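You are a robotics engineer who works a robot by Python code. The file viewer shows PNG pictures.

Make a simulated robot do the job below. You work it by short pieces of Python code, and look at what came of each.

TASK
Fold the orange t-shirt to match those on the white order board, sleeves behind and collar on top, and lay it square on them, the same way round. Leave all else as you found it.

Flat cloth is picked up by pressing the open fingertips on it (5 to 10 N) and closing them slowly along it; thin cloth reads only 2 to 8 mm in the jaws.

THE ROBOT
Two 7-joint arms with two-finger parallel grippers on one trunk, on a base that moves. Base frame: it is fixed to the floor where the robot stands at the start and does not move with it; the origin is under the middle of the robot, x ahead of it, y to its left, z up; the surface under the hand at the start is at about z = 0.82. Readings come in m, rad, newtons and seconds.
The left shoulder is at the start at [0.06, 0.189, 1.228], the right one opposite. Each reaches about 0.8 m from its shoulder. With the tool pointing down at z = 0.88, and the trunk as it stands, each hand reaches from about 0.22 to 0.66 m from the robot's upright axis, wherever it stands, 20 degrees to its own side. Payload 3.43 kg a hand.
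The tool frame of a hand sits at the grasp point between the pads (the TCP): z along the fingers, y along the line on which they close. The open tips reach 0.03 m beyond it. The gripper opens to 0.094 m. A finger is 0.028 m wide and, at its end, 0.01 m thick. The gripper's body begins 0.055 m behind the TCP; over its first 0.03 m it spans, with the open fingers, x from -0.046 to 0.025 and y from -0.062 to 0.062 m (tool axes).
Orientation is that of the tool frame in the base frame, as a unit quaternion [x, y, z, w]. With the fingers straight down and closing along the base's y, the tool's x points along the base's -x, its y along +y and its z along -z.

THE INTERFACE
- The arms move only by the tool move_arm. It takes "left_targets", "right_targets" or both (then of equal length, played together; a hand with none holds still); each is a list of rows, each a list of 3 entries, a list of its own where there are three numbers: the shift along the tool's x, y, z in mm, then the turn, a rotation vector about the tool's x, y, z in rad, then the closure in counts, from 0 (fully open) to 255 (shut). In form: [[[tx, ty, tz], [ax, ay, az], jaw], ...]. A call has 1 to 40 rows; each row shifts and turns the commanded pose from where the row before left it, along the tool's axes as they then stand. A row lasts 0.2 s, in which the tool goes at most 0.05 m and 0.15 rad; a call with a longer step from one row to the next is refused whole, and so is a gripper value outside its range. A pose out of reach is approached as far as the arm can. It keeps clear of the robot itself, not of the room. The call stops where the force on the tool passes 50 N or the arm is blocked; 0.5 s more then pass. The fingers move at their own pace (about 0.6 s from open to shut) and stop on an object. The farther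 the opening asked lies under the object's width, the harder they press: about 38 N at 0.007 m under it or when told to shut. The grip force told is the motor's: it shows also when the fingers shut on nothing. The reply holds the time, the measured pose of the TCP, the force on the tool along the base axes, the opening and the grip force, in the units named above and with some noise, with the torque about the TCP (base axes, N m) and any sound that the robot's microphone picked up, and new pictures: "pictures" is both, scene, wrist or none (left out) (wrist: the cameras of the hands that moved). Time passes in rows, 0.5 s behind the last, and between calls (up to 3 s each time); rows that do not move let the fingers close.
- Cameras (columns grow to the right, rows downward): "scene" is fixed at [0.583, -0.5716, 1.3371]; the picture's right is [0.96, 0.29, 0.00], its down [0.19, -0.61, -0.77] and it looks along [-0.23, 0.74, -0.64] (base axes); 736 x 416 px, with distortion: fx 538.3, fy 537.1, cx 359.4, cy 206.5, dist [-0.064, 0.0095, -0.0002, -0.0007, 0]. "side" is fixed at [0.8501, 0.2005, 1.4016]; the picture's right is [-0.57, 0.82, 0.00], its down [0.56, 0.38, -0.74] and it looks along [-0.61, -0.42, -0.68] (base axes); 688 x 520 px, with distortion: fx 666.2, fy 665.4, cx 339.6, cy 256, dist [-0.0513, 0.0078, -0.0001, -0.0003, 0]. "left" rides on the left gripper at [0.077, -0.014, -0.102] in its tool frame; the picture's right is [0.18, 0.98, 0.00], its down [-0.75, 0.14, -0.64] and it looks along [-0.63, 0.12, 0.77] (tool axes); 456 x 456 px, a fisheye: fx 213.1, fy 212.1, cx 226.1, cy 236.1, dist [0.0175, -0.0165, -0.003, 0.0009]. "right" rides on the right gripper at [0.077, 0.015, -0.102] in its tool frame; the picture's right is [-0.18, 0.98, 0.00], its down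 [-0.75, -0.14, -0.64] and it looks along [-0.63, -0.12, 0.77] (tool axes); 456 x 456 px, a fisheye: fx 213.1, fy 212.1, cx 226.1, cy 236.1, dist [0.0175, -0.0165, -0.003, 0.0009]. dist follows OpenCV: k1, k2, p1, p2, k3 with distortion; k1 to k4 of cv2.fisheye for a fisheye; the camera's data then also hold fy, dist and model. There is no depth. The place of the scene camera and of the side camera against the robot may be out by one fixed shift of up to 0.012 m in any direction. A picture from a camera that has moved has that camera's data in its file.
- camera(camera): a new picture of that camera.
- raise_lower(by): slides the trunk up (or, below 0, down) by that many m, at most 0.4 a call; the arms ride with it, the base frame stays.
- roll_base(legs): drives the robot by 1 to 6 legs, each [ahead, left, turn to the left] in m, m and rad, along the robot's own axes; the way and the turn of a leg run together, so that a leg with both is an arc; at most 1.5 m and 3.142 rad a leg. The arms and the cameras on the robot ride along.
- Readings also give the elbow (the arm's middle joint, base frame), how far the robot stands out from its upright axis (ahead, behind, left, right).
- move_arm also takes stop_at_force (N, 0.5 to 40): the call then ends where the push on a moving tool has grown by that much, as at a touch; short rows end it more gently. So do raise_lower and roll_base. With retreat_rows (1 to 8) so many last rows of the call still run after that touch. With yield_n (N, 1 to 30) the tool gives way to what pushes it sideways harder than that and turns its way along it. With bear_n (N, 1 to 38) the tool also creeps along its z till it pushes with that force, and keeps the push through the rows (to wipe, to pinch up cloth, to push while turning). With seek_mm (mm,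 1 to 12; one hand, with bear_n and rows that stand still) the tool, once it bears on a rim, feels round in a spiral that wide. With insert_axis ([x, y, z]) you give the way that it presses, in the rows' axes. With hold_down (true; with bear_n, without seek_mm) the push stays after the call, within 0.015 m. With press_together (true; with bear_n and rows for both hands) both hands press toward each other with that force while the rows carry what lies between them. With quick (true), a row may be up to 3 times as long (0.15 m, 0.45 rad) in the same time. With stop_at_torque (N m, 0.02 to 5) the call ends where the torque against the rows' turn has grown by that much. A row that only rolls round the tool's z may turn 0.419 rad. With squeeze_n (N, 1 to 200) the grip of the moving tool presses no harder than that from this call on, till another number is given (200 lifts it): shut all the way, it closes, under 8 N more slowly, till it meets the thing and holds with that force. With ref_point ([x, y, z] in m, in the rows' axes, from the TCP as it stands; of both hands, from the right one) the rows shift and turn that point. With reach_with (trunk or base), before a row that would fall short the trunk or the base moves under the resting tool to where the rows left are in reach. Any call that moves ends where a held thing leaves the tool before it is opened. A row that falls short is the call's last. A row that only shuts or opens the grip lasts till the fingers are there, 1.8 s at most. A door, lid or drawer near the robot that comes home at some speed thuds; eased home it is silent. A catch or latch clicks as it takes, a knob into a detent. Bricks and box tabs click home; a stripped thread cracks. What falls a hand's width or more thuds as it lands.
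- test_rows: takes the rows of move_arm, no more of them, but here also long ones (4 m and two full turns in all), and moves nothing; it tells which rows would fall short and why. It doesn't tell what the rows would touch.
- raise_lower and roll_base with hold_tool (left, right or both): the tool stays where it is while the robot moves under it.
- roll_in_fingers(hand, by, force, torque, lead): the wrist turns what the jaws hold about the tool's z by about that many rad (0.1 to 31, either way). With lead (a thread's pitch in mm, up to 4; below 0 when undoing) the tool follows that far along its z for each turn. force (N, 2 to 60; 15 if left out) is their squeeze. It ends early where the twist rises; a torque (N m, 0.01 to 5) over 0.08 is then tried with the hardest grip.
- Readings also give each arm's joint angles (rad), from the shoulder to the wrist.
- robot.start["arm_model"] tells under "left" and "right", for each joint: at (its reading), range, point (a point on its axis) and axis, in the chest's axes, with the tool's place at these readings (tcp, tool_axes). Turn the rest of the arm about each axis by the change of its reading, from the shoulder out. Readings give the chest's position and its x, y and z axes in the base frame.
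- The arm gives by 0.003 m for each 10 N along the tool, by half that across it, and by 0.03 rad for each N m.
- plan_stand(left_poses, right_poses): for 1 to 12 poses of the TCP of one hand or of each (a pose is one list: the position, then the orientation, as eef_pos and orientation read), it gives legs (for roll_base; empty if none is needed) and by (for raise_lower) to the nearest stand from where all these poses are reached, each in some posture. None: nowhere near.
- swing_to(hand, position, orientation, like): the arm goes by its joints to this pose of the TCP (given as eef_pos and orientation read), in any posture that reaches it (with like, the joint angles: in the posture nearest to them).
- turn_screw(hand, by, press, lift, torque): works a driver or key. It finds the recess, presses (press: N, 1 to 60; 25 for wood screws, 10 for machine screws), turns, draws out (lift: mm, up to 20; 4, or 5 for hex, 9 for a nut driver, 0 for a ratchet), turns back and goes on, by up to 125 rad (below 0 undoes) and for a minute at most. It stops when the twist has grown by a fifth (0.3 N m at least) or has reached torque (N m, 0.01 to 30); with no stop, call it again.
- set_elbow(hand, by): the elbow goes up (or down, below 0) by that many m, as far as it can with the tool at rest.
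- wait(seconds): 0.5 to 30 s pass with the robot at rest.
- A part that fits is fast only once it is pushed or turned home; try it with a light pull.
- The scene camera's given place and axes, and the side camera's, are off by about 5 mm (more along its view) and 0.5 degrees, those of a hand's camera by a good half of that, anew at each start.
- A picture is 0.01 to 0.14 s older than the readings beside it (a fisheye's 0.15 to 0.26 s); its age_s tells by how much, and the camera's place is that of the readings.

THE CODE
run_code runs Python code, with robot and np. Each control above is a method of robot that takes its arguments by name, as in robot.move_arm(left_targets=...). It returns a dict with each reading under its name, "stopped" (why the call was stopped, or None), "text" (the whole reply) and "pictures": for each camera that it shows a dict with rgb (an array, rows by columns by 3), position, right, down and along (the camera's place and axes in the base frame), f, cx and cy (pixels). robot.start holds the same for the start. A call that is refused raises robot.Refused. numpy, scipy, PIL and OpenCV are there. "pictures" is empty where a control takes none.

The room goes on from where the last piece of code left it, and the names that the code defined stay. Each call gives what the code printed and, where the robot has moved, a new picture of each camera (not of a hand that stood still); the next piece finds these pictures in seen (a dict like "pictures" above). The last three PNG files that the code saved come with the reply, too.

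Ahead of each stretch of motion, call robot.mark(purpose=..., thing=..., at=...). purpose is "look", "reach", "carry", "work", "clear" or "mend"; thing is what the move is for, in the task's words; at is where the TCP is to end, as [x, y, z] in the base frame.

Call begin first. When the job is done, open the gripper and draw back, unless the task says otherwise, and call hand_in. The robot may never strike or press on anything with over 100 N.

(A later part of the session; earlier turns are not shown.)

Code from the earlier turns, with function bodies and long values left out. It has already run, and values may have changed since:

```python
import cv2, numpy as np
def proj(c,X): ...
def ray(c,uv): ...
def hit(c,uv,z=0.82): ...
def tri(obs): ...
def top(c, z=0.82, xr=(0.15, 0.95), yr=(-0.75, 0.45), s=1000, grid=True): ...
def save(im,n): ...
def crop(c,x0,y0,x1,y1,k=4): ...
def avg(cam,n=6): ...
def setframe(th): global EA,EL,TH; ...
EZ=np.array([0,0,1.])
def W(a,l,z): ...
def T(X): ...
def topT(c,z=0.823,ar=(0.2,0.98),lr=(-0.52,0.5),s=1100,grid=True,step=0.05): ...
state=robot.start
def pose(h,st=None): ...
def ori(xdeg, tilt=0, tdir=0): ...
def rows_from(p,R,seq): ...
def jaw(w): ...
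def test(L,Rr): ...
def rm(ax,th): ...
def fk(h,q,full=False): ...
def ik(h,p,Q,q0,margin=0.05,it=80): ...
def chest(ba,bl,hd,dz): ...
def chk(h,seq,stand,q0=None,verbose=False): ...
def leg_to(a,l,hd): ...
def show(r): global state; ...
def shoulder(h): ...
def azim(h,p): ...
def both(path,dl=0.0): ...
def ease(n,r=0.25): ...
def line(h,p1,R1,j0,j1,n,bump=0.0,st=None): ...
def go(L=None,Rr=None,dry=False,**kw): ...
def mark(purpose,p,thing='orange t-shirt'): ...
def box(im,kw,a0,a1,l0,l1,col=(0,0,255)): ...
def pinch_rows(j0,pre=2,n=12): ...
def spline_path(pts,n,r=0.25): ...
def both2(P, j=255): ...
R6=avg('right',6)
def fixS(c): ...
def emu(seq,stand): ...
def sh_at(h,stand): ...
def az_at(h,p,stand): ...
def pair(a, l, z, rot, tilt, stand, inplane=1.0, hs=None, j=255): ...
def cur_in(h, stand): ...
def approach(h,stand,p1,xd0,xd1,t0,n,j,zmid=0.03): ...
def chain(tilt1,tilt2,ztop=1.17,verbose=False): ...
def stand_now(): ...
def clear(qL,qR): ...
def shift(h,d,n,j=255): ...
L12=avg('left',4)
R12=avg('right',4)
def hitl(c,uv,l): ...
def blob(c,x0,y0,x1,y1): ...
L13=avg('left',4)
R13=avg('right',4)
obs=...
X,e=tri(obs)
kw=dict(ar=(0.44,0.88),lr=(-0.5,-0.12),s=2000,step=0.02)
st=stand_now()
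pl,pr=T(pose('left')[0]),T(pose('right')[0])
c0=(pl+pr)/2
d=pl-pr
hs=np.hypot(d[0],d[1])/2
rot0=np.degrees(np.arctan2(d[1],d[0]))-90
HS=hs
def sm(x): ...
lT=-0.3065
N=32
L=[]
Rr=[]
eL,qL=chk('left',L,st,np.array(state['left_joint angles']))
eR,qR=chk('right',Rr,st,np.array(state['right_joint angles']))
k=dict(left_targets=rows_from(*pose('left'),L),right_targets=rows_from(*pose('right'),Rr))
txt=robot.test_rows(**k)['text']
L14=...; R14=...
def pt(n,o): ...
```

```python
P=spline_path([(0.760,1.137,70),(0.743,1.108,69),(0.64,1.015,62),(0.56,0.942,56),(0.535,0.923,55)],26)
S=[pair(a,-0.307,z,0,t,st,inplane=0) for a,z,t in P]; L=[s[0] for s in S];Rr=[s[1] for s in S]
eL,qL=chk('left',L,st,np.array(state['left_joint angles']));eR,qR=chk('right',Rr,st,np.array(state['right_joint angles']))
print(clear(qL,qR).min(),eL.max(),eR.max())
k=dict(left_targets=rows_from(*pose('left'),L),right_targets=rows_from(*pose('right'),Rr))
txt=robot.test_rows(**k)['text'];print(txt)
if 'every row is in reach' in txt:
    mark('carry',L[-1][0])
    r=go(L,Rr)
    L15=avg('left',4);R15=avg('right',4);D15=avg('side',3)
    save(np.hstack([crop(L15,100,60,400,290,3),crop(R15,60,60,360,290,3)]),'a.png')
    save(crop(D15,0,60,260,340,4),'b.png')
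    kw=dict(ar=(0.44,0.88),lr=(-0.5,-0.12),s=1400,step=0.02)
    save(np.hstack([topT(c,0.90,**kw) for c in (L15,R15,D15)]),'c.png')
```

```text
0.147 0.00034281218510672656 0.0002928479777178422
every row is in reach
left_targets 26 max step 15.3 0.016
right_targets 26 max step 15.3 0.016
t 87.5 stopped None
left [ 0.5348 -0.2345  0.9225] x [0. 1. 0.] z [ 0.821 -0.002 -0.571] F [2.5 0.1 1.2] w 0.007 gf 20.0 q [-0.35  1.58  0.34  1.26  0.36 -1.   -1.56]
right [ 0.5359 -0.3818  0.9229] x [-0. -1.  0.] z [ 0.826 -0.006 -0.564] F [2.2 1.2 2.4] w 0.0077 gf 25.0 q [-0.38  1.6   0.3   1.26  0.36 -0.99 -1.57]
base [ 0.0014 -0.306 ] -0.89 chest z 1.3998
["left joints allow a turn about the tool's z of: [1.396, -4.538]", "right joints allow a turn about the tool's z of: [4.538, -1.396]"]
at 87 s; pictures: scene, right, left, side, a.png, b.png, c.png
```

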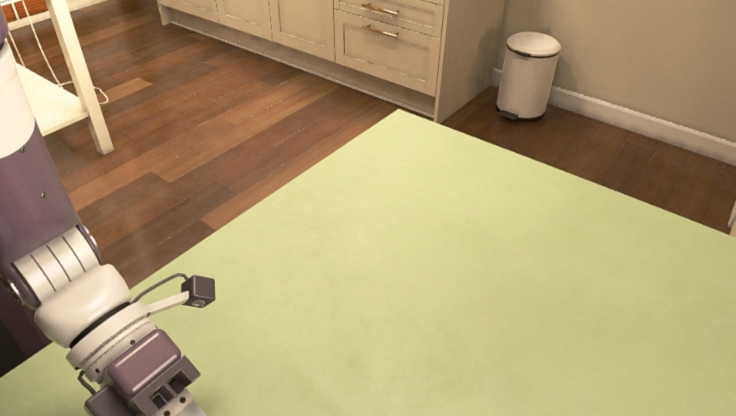

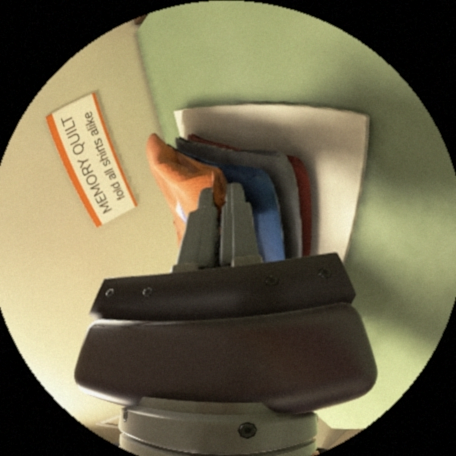

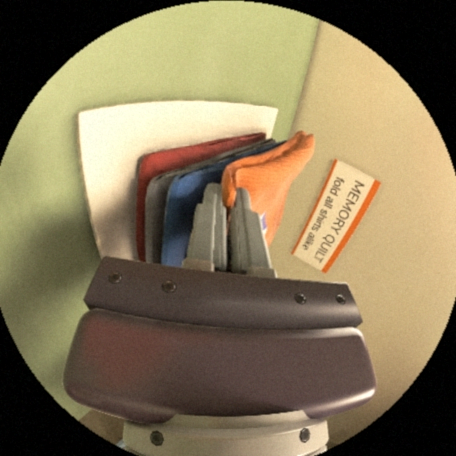

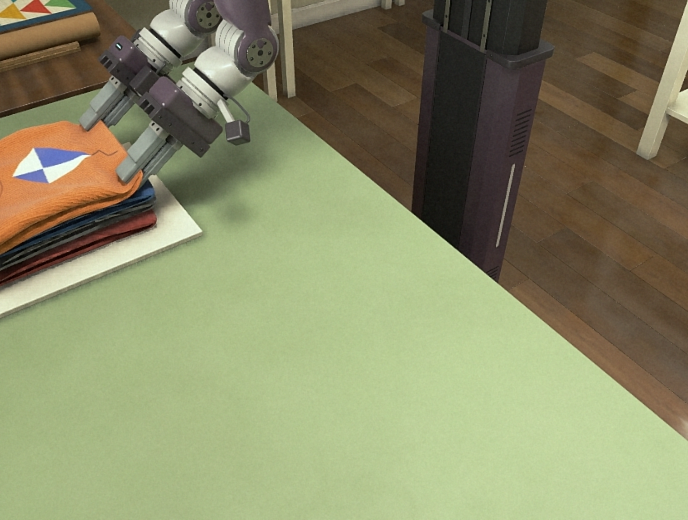

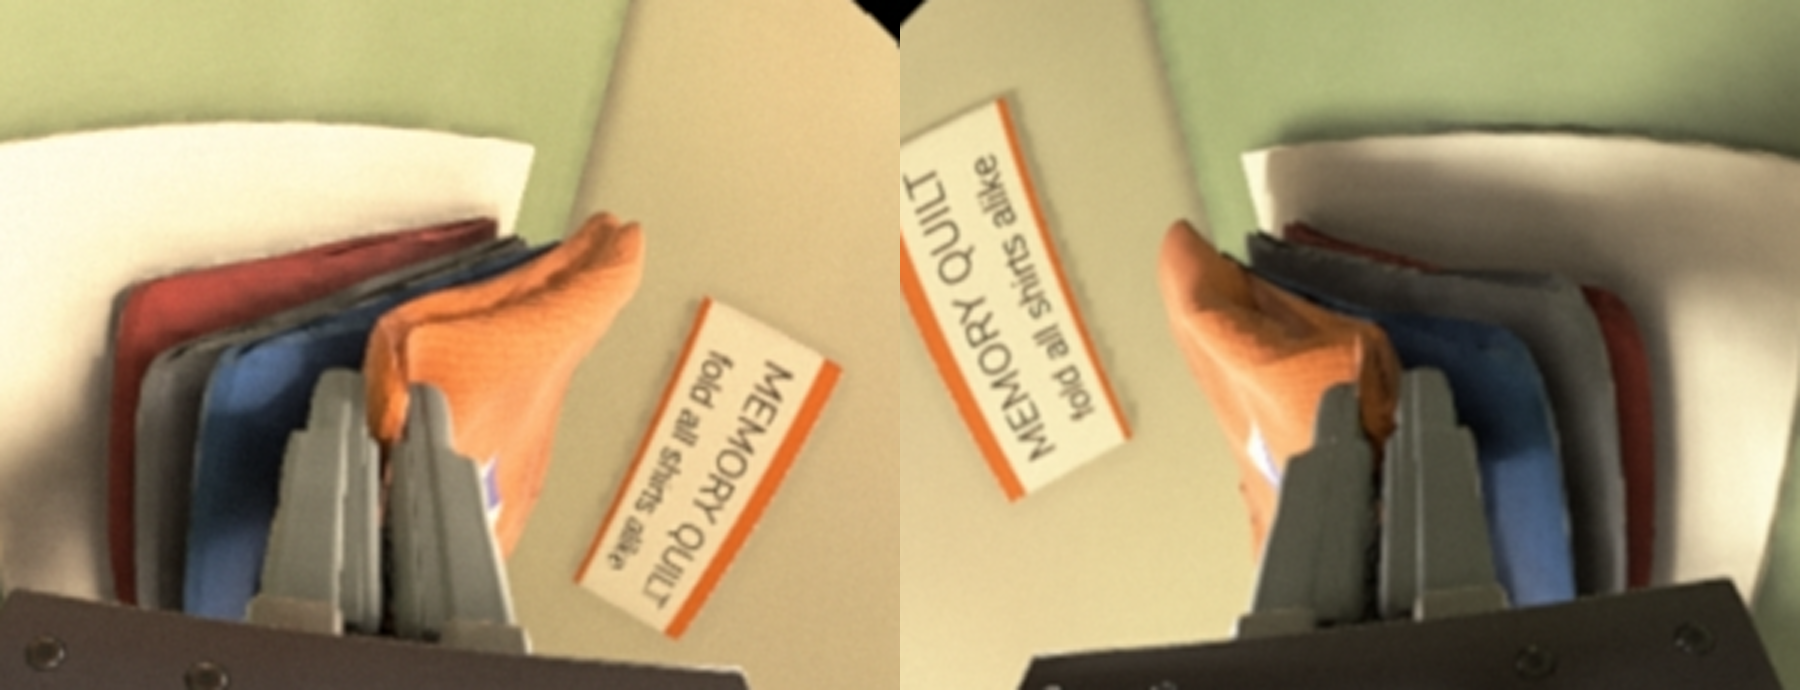

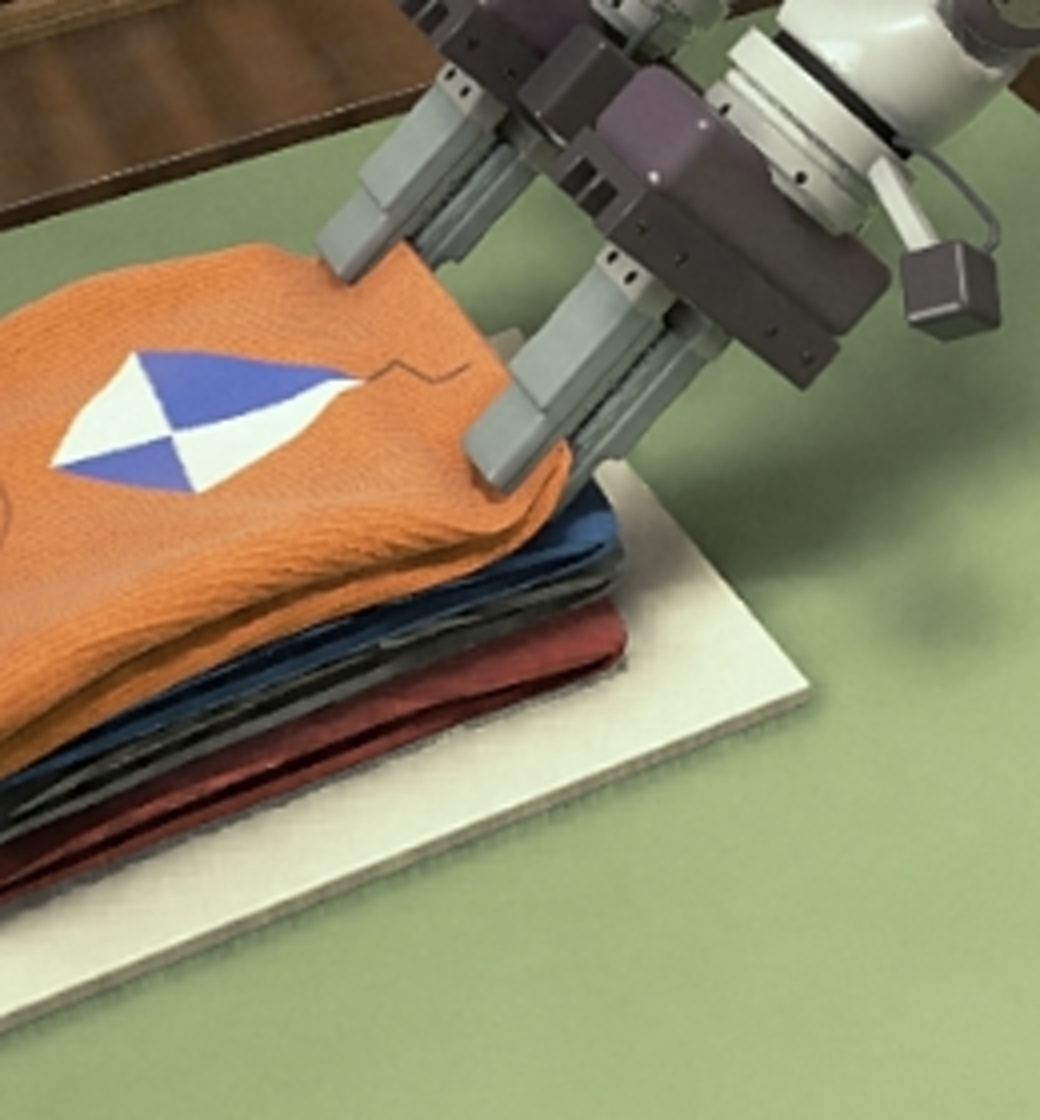

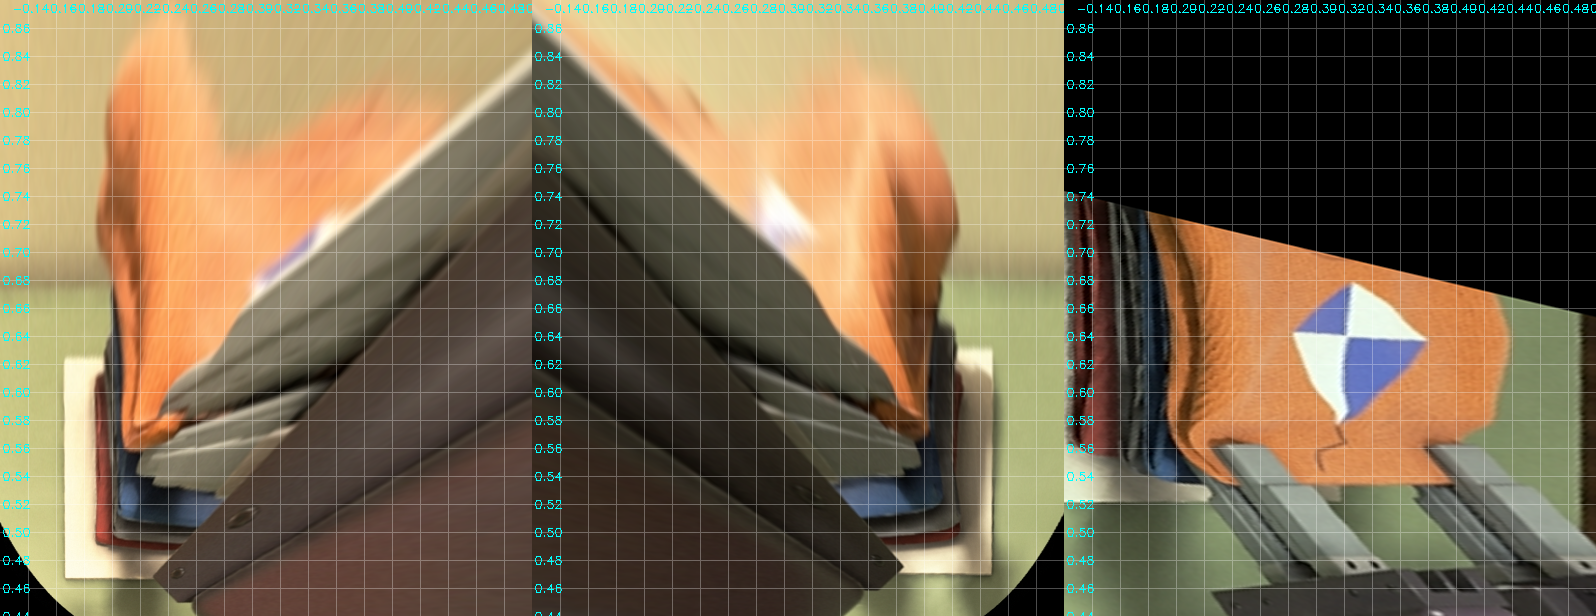

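```python
for l in (-0.2,-0.21,-0.22): print('L hem',hitl(L15,(302,131),l),'L sh',hitl(L15,(313,135),l),'blue',hitl(L15,(285,141),l),'grey',hitl(L15,(272,139),l))
for l in (-0.39,-0.4,-0.41): print('R',hitl(R15,(153,133),l),'blue',hitl(R15,(170,146),l),'grey',hitl(R15,(177,138),l))
pt('kite top',[(D15,(13,176.5))]+[(R15,(178,203))])
pt('kite left',[(D15,(49,183)),(L15,(264,228))])
save(np.hstack([crop(L15,210,110,330,240,7),crop(R15,130,110,250,240,7)]),'a.png')
```

```text
L hem [ 0.822 -0.2    0.878] L sh [ 0.827 -0.2    0.897] blue [ 0.669 -0.2    0.901] grey [ 0.654 -0.2    0.891]
L hem [ 0.911 -0.21   0.856] L sh [ 0.917 -0.21   0.88 ] blue [ 0.722 -0.21   0.884] grey [ 0.703 -0.21   0.873]
L hem [ 1.    -0.22   0.834] L sh [ 1.007 -0.22   0.863] blue [ 0.775 -0.22   0.868] grey [ 0.752 -0.22   0.854]
R [ 1.008 -0.39   0.83 ] blue [ 0.765 -0.39   0.871] grey [ 0.81 -0.39  0.84]
R [ 0.925 -0.4    0.851] blue [ 0.718 -0.4    0.885] grey [ 0.756 -0.4    0.859]
R [ 0.841 -0.41   0.871] blue [ 0.67 -0.41  0.9 ] grey [ 0.702 -0.41   0.878]
kite top [ 0.681 -0.331  0.903] [0.0069 0.0069]
kite left [ 0.641 -0.289  0.909] [0.0109 0.0109]
at 87 s; pictures: a.png
```

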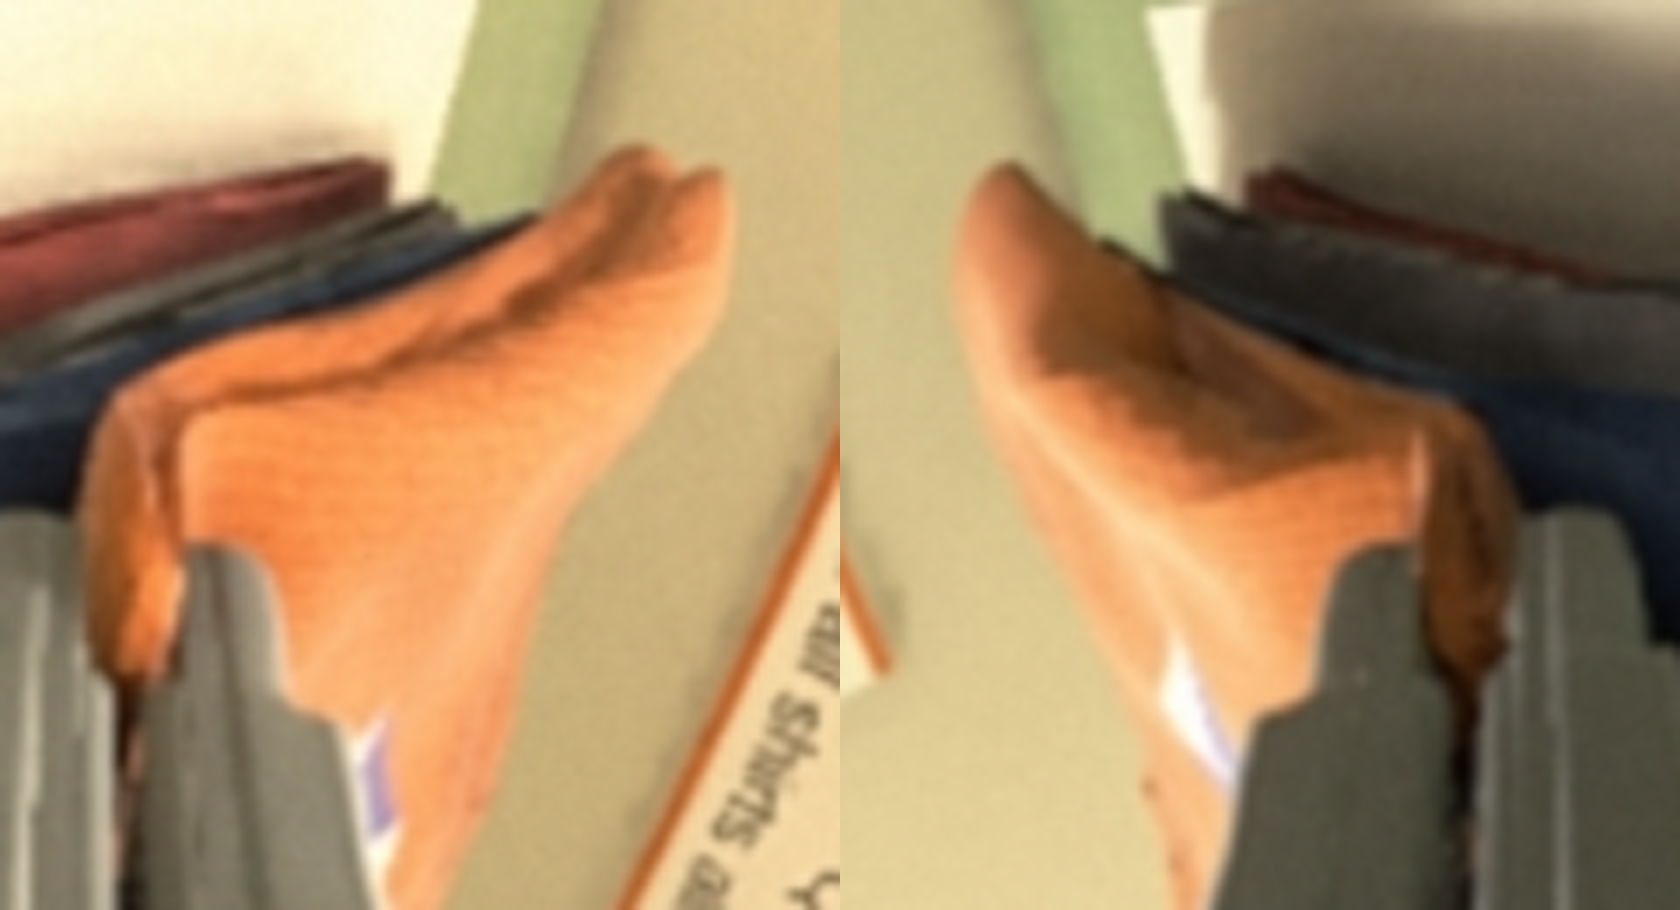

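```python
jo=jaw(0.026)
P=[(0.530,0.9245,55,HS,255),(0.525,0.925,55,HS,255),(0.524,0.925,55,HS-0.001,255),(0.526,0.9285,55,HS-0.001,jaw(0.017)),(0.528,0.932,55,HS-0.001,jo),(0.527,0.932,55,HS-0.001,jo)]
Q1=spline_path([(0.527,0.932,55,HS-0.001,jo),(0.495,0.935,55,HS,jo),(0.472,0.955,53,HS+0.008,jaw(0.04)),(0.475,1.03,47,HS+0.025,jaw(0.075)),(0.52,1.125,40,0.11,0)],19,r=0.35)
S=[pair(a,-0.307,z,0,t,st,inplane=0,hs=h,j=j) for a,z,t,h,j in list(P)+list(Q1)]; L=[s[0] for s in S];Rr=[s[1] for s in S]
eL,qL=chk('left',L,st,np.array(state['left_joint angles']));eR,qR=chk('right',Rr,st,np.array(state['right_joint angles']))
print(clear(qL,qR),eL.max(),eR.max(),qL[-1].round(2))
k=dict(left_targets=rows_from(*pose('left'),L),right_targets=rows_from(*pose('right'),Rr))
txt=robot.test_rows(**k)['text'];print(txt)
if 'every row is in reach' in txt and clear(qL,qR).min()>0.11:
    mark('carry',L[2][0]); r=go(L[:3],Rr[:3])
    mark('clear',L[-1][0]); r=go(L[3:],Rr[3:])
    L16=avg('left',5);R16=avg('right',5);D16=avg('side',3)
    save(np.hstack([crop(L16,120,60,340,280,4),crop(R16,110,60,330,280,4)]),'a.png')
    save(crop(D16,0,60,260,340,4),'b.png')
    kw=dict(ar=(0.44,0.88),lr=(-0.5,-0.12),s=1400,step=0.02)
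    save(np.hstack([topT(c,0.90,**kw) for c in (L16,R16,D16)]),'c.png')
```

```text
[0.147 0.147 0.145 0.145 0.145 0.145 0.145 0.145 0.146 0.143 0.138 0.139
 0.148 0.158 0.169 0.18  0.19  0.201 0.21  0.213 0.216 0.218 0.219 0.22
 0.22 ] 0.00045174786691359035 0.0004605419461363698 [-0.22  0.81  0.31  1.92  0.27 -0.6  -1.61]
every row is in reach
left_targets 3 max step 5.3 0.004
right_targets 3 max step 6.3 0.013
t 88.9 stopped None
left [ 0.5241 -0.2351  0.9254] x [-0.01  1.   -0.  ] z [ 0.82   0.006 -0.573] F [1.7 1.5 0.5] w 0.007 gf 20.1 q [-0.37  1.56  0.36  1.3   0.37 -1.03 -1.54]
right [ 0.5231 -0.3801  0.9245] x [ 0. -1. -0.] z [ 0.819  0.004 -0.573] F [1.5 0.4 0.8] w 0.0077 gf 24.7 q [-0.39  1.57  0.33  1.3   0.36 -1.02 -1.55]
base [ 0.0013 -0.3059] -0.89 chest z 1.3997
["left joints allow a turn about the tool's z of: [1.396, -4.538]", "right joints allow a turn about the tool's z of: [4.538, -1.396]"]
left_targets 22 max step 19.5 0.026
right_targets 22 max step 19.5 0.026
t 94.7 stopped None
left [ 0.5192 -0.1969  1.1246] x [ 0.  1. -0.] z [ 0.642 -0.002 -0.766] F [0.8 1.7 0.6] w 0.0931 gf 0.1 q [-0.22  0.78  0.35  1.92  0.26 -0.61 -1.61]
right [ 0.5219 -0.4163  1.1248] x [ 0. -1. -0.] z [ 0.64   0.001 -0.769] F [ 0.6 -0.1 -0.5] w 0.0926 gf 0.0 q [-0.26  0.81  0.31  1.9   0.28 -0.58 -1.62]
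base [ 0.0013 -0.3059] -0.89 chest z 1.3997
["left joints allow a turn about the tool's z of: [1.396, -4.538]", "right joints allow a turn about the tool's z of: [4.712, -1.396]"]
at 95 s; pictures: scene, right, left, side, a.png, b.png, c.png
```

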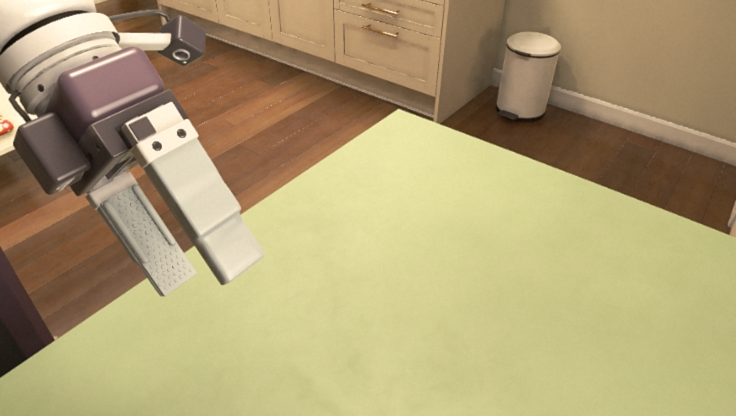

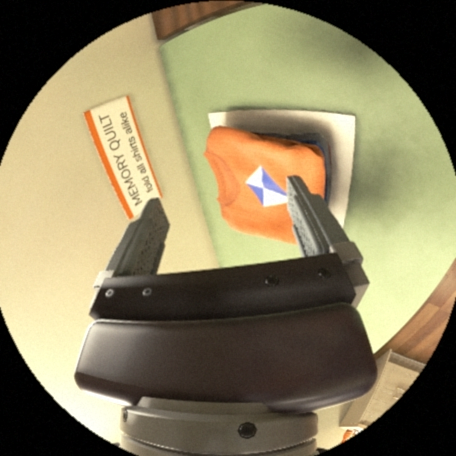

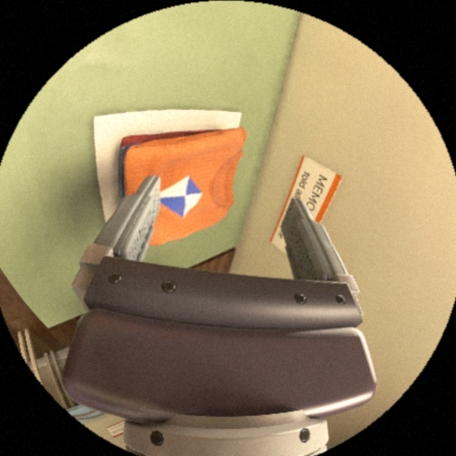

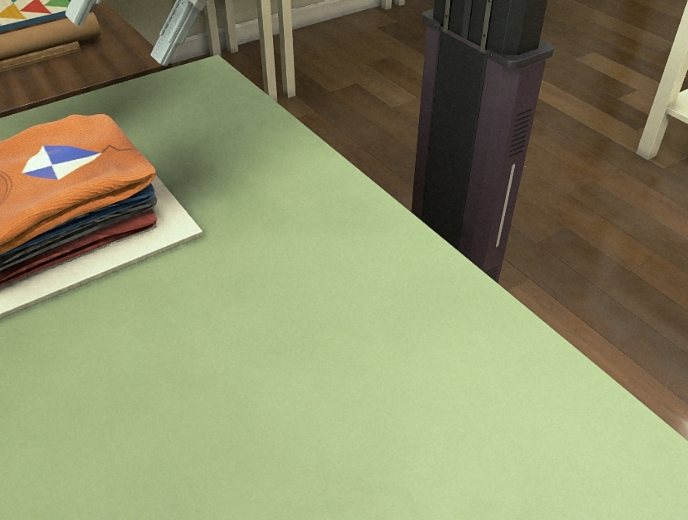

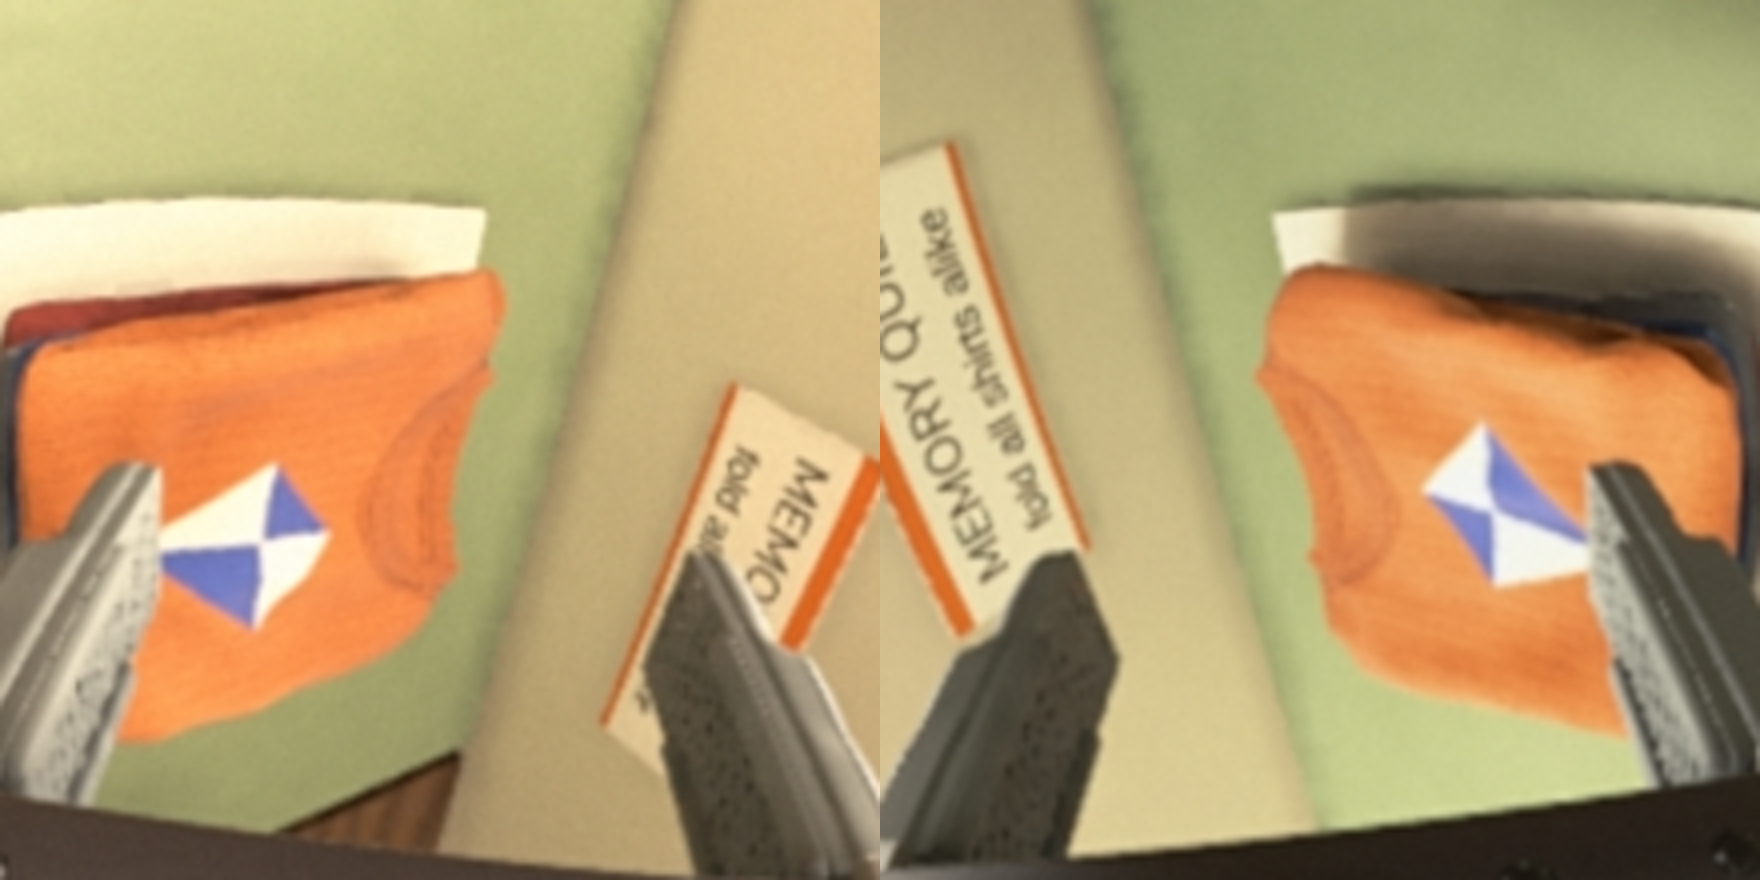

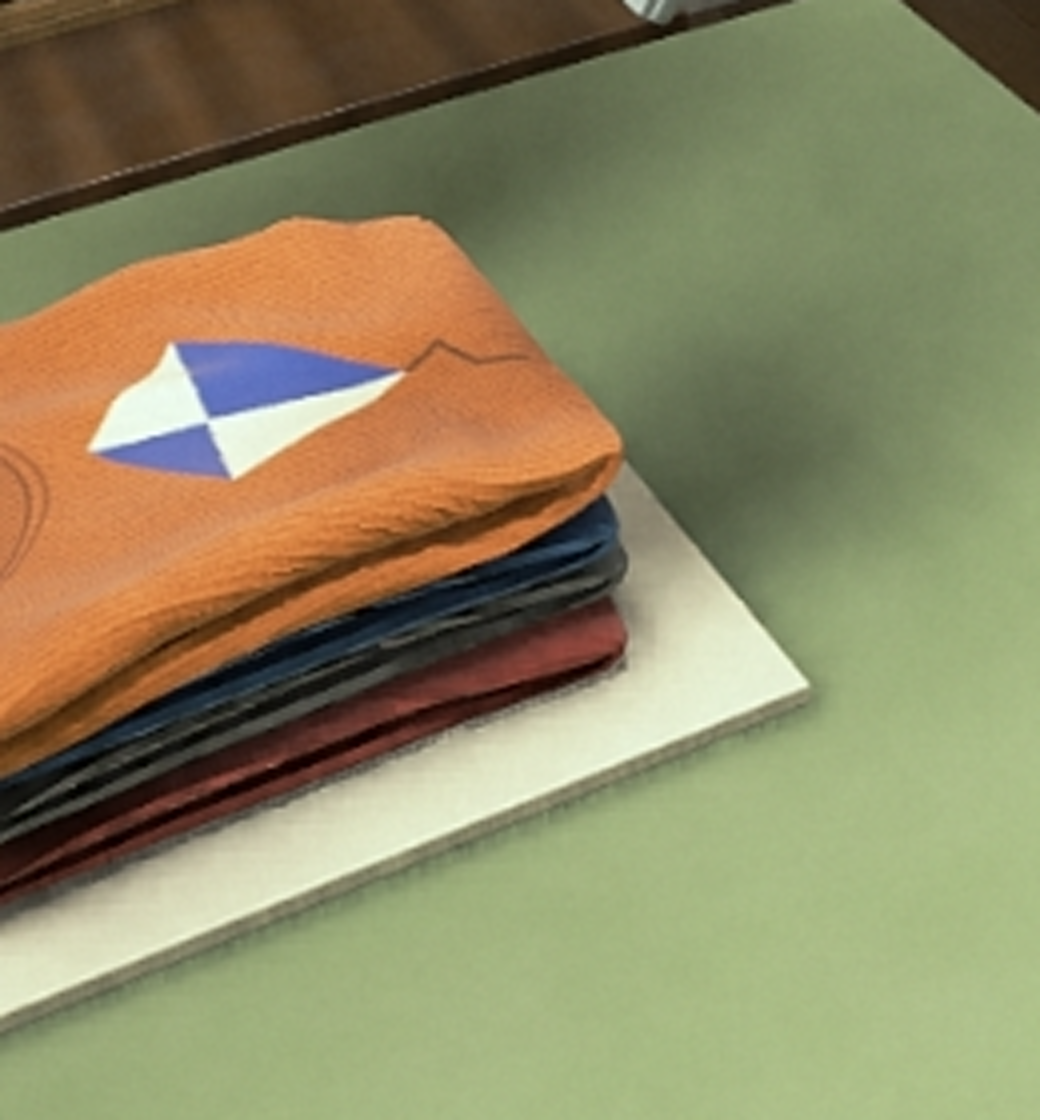

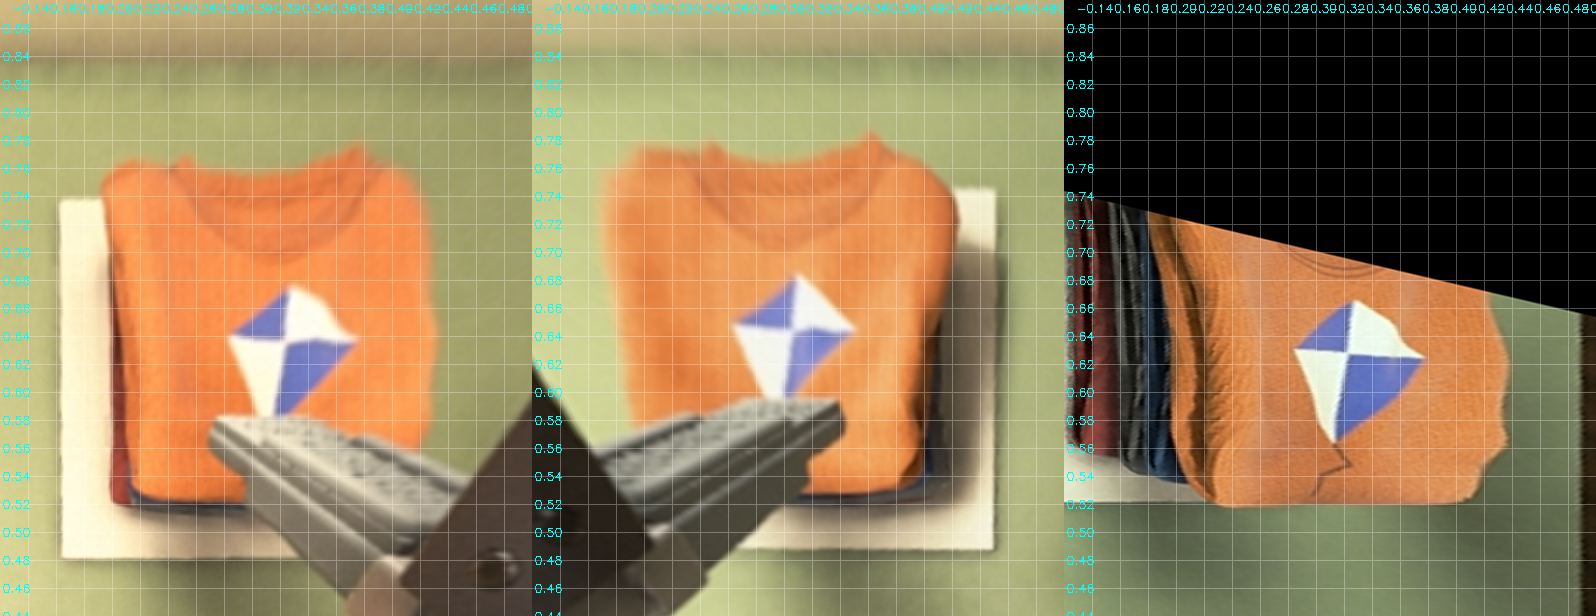

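```python
fl=lambda x,y:(120+x/4-0.375,60+y/4-0.375); fr=lambda x,y:(110+(x-880)/4-0.375,60+y/4-0.375); fd=lambda x,y:(x/4-0.375,60+y/4-0.375)
pt('kite c',[(L16,fl(261,543)),(R16,fr(1494,511))]);pt('kite c3',[(L16,fl(261,543)),(R16,fr(1494,511)),(D16,fd(208,421))])
pt('kite top',[(L16,fl(330,532)),(R16,fr(1422,490))])
pt('kite l',[(L16,fl(276,463)),(R16,fr(1497,588))]);pt('kite r',[(L16,fl(254,630)),(R16,fr(1484,422))])
pt('tip l',[(L16,fl(494,378)),(R16,fr(1309,557))]);pt('tip r',[(L16,fl(457,570)),(R16,fr(1255,376))])
pt('neck',[(L16,fl(358,505)),(R16,fr(1398,510))])
def omask(im):
    h=cv2.cvtColor(im,cv2.COLOR_RGB2HSV); return ((h[...,0]>=5)&(h[...,0]<=17)&(h[...,1]>125)&(h[...,2]>70))
kw=dict(ar=(0.48,0.82),lr=(-0.47,-0.14),s=2400,step=0.02)
A=topT(L16,0.903,grid=False,**kw);B=topT(R16,0.903,grid=False,**kw);C=topT(R13,0.884,grid=False,**kw);C2=topT(R6,0.882,grid=False,**kw)
hb=cv2.cvtColor(C2,cv2.COLOR_RGB2HSV); mb=(hb[...,0]>95)&(hb[...,0]<125)&(hb[...,1]>40)
for a in np.arange(0.535,0.77,0.02):
    r_=int((0.82-a)*2400); x=np.where(omask(A)[r_])[0]; y=np.where(omask(B)[r_])[0]; b=np.where(mb[r_])[0]
    if len(x) and len(y) and len(b): print(round(a,3),'orange',round(-0.14-x.min()/2400,3),round(-0.14-y.max()/2400,3),'w',round((y.max()-x.min())/2400,3),'blue',round(-0.14-b.min()/2400,3),round(-0.14-b.max()/2400,3),'w',round((b.max()-b.min())/2400,3))
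M=topT(L16,0.903,**kw); M2=topT(R16,0.903,**kw); M[:,M.shape[1]//2:]=M2[:,M.shape[1]//2:]
cs,_=cv2.findContours(mb.astype(np.uint8),cv2.RETR_EXTERNAL,cv2.CHAIN_APPROX_NONE); cv2.drawContours(M,[max(cs,key=len)],-1,(0,0,255),1)
save(np.hstack([M,topT(R6,0.882,**kw)]),'a.png')
```

```text
kite c [ 0.631 -0.316  0.914] [0.003 0.003]
kite c3 [ 0.631 -0.314  0.91 ] [0.0032 0.005  0.0048]
kite top [ 0.67  -0.319  0.913] [0.003 0.003]
kite l [ 0.633 -0.275  0.915] [0.0025 0.0025]
kite r [ 0.628 -0.361  0.918] [0.003 0.003]
tip l [ 0.772 -0.252  0.901] [0.0026 0.0026]
tip r [ 0.769 -0.369  0.909] [0.0027 0.0027]
neck [ 0.684 -0.307  0.915] [0.0037 0.0037]
0.535 orange -0.198 -0.392 w 0.194 blue -0.224 -0.393 w 0.169
0.555 orange -0.199 -0.4 w 0.201 blue -0.218 -0.463 w 0.245
0.575 orange -0.2 -0.403 w 0.203 blue -0.219 -0.454 w 0.235
0.595 orange -0.199 -0.405 w 0.205 blue -0.219 -0.403 w 0.184
0.615 orange -0.199 -0.406 w 0.207 blue -0.22 -0.402 w 0.183
0.635 orange -0.2 -0.406 w 0.207 blue -0.218 -0.405 w 0.187
0.655 orange -0.198 -0.414 w 0.216 blue -0.218 -0.47 w 0.252
0.675 orange -0.198 -0.419 w 0.221 blue -0.218 -0.403 w 0.185
0.695 orange -0.197 -0.422 w 0.225 blue -0.217 -0.404 w 0.187
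0.715 orange -0.195 -0.424 w 0.228 blue -0.216 -0.404 w 0.188
0.735 orange -0.192 -0.421 w 0.228 blue -0.215 -0.405 w 0.19
0.755 orange -0.198 -0.405 w 0.207 blue -0.238 -0.373 w 0.135
at 95 s; pictures: a.png
```

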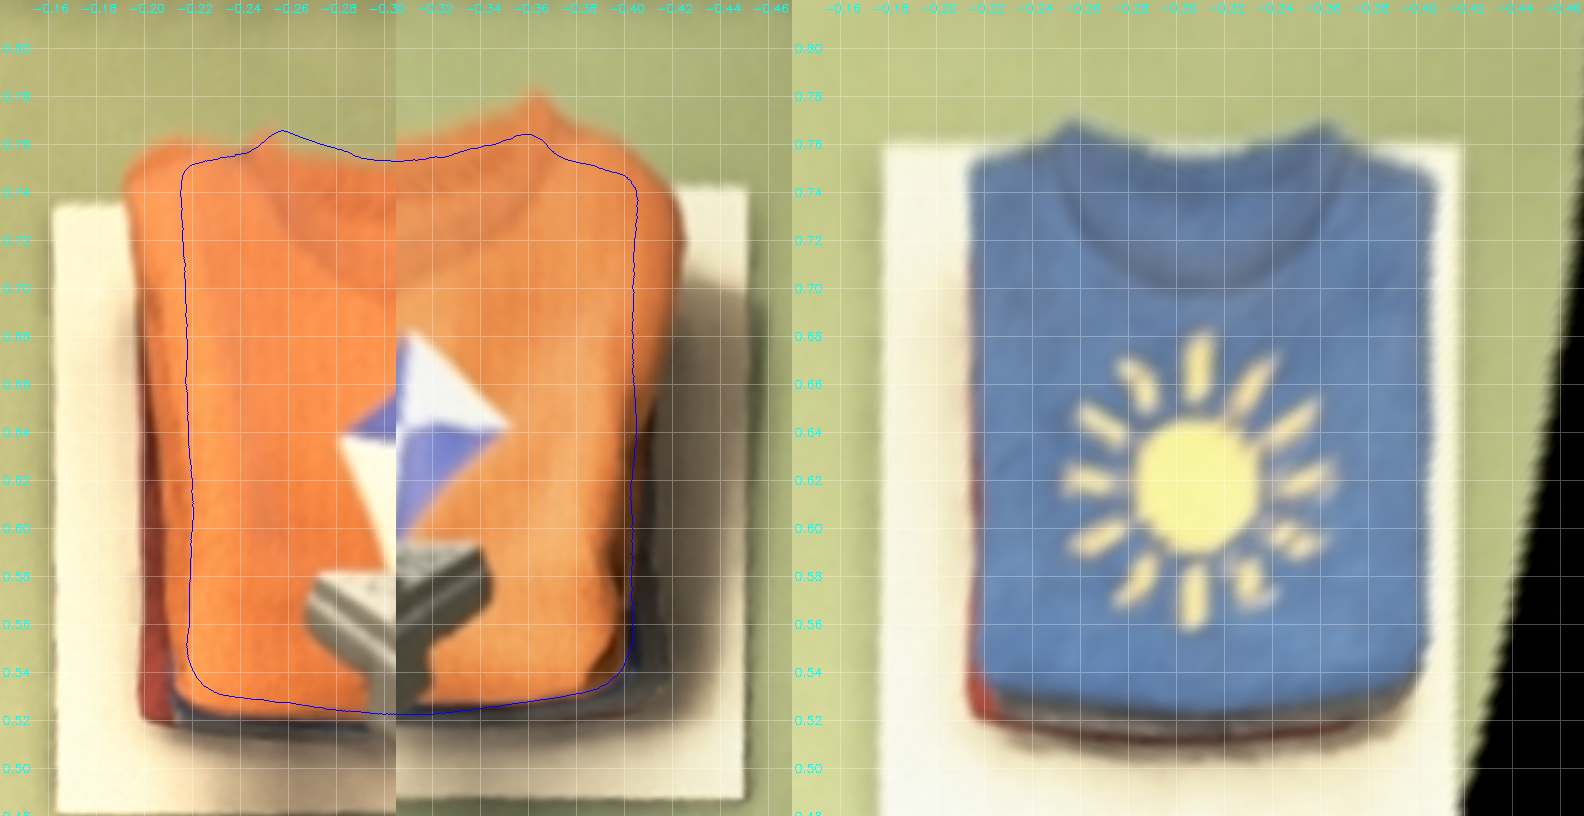

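```python
DT=-0.14
st=stand_now(); stP=st[:3]+(st[3]+DT,)
def paddle(h,a_tip,l_face,z_low,t,stand,inplane=1.0,j=255):
    # a_tip: fingertips' a; l_face: where the fingers' inner side stands; z_low: their lowest corner
    sg=1 if h=='left' else -1
    tip=W(a_tip,l_face+sg*0.014,z_low+0.010*np.sin(np.radians(t)))
    R=ori(90 if sg>0 else 270,t,inplane*az_at(h,tip,stand))
    return (tip-0.03*R.apply([0,0,1]),R,j)
TP=38
def pre_path(h,stand,lf,n=18):
    p0,_=pose(h); p0=p0+EZ*(stand[3]-stand_now()[3]); p1,R1,_=paddle(h,0.735,lf,0.897,TP,stand); out=[]
    for s in ease(n):
        p=p0+(p1-p0)*s; p[2]=p0[2]+(p1[2]-p0[2])*s**3
        p=p+EL*((p1-p0)@EL)*(sm(s/0.6)-s)
        out.append((p,ori(90 if h=='left' else 270,40+(TP-40)*s,sm(s/0.3)*az_at(h,p,stand)),255*min(1,s/0.7)))
    return out
L=pre_path('left',stP,-0.178);Rr=pre_path('right',stP,-0.438)
L2_=L+[paddle('left',0.735,l,z,TP,stP) for l,z in ((-0.19,0.889),(-0.221,0.887),(-0.18,0.90),(-0.17,0.98))]
R2_=Rr+[paddle('right',0.735,l,z,TP,stP) for l,z in ((-0.425,0.889),(-0.392,0.887),(-0.435,0.90),(-0.44,0.98))]
test(emu(L2_,stP),emu(R2_,stP))
eL,qL=chk('left',L2_,stP,np.array(state['left_joint angles']));print(qL[[5,10,17,19]].round(2),eL.max())
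```

```text
every row is in reach
[[-0.11  0.89  0.27  1.72  0.   -0.42 -1.45]
 [-0.06  1.08  0.15  1.43  0.   -0.2  -1.49]
 [-0.05  1.46 -0.01  0.94 -0.    0.09 -1.5 ]
 [-0.12  1.52 -0.03  0.88  0.    0.11 -1.44]] 0.0004203620519562994
at 95 s; pictures: scene, side
```

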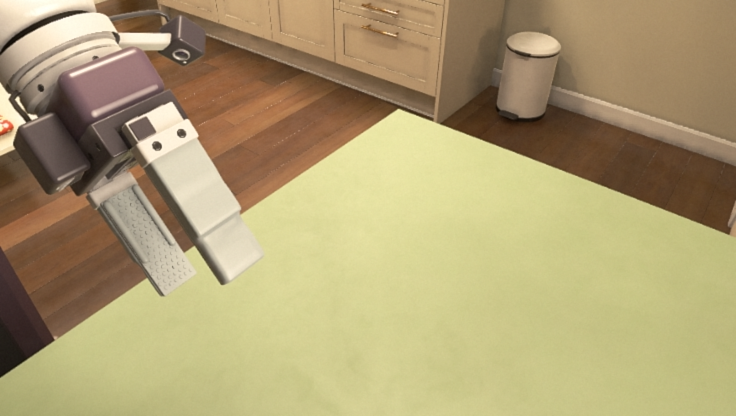

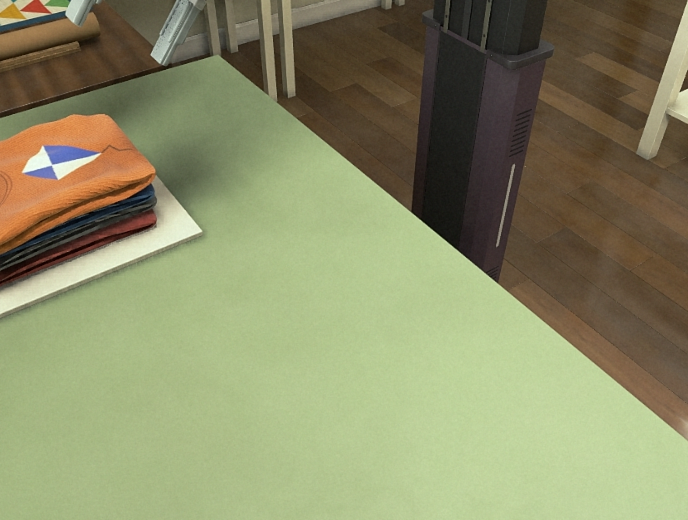

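```python
TP=37; AT={'left':0.735,'right':0.724}
mark('mend',paddle('left',AT['left'],-0.178,0.892,TP,stP)[0])
show(robot.raise_lower(by=DT))
st=stand_now()
def pre_path(h,stand,lf,n=18):
    p0,_=pose(h); p1,R1,_=paddle(h,AT[h],lf,0.892,TP,stand); out=[]
    for s in ease(n):
        p=p0+(p1-p0)*s; p[2]=p0[2]+(p1[2]-p0[2])*s**3
        p=p+EL*((p1-p0)@EL)*(sm(s/0.6)-s)
        out.append((p,ori(90 if h=='left' else 270,40+(TP-40)*s,sm(s/0.3)*az_at(h,p,stand)),255*min(1,s/0.7)))
    return out
L=pre_path('left',st,-0.178);Rr=pre_path('right',st,-0.438)
k=dict(left_targets=rows_from(*pose('left'),L),right_targets=rows_from(*pose('right'),Rr))
txt=robot.test_rows(**k)['text'];print(txt)
if 'every row is in reach' in txt:
    r=go(L,Rr)
    L17=avg('left',5);R17=avg('right',5);D17=avg('side',3)
    save(np.hstack([crop(L17,60,100,330,290,3),crop(R17,120,100,390,290,3)]),'a.png')
    save(np.hstack([crop(L17,170,140,290,260,7),crop(R17,160,140,280,260,7)]),'b.png')
```

```text
t 97.4 stopped None
left [ 0.519  -0.1967  0.9858] x [ 0.  1. -0.] z [ 0.642 -0.002 -0.766] F [0.8 1.6 0.8] w 0.0931 gf 0.0 q [-0.22  0.78  0.36  1.91  0.26 -0.61 -1.61]
right [ 0.5213 -0.4166  0.9852] x [ 0. -1. -0.] z [ 0.64   0.001 -0.769] F [ 0.4 -0.  -0.3] w 0.0926 gf 0.1 q [-0.26  0.82  0.3   1.9   0.28 -0.58 -1.62]
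base [ 0.0013 -0.3059] -0.89 chest z 1.2629
[]
every row is in reach
left_targets 18 max step 16.3 0.026
right_targets 18 max step 15.4 0.026
t 101.5 stopped None
left [ 0.7176 -0.1626  0.9208] x [ 0.01  1.   -0.04] z [ 0.597 -0.042 -0.801] F [0.6 1.5 0.8] w 0.0 gf 28.9 q [-0.05  1.47 -0.02  0.94  0.03  0.1  -1.53]
right [ 0.7065 -0.4532  0.9211] x [ 0.02 -1.   -0.04] z [ 0.599  0.043 -0.8  ] F [ 0.4 -0.3 -0.1] w 0.0 gf 30.1 q [-0.08  1.44  0.01  0.98  0.02  0.07 -1.53]
base [ 0.0013 -0.3059] -0.89 chest z 1.2616
["left joints allow a turn about the tool's z of: [1.571, -4.538]", "right joints allow a turn about the tool's z of: [4.538, -1.571]"]
at 101 s; pictures: scene, right, left, side, a.png, b.png
```

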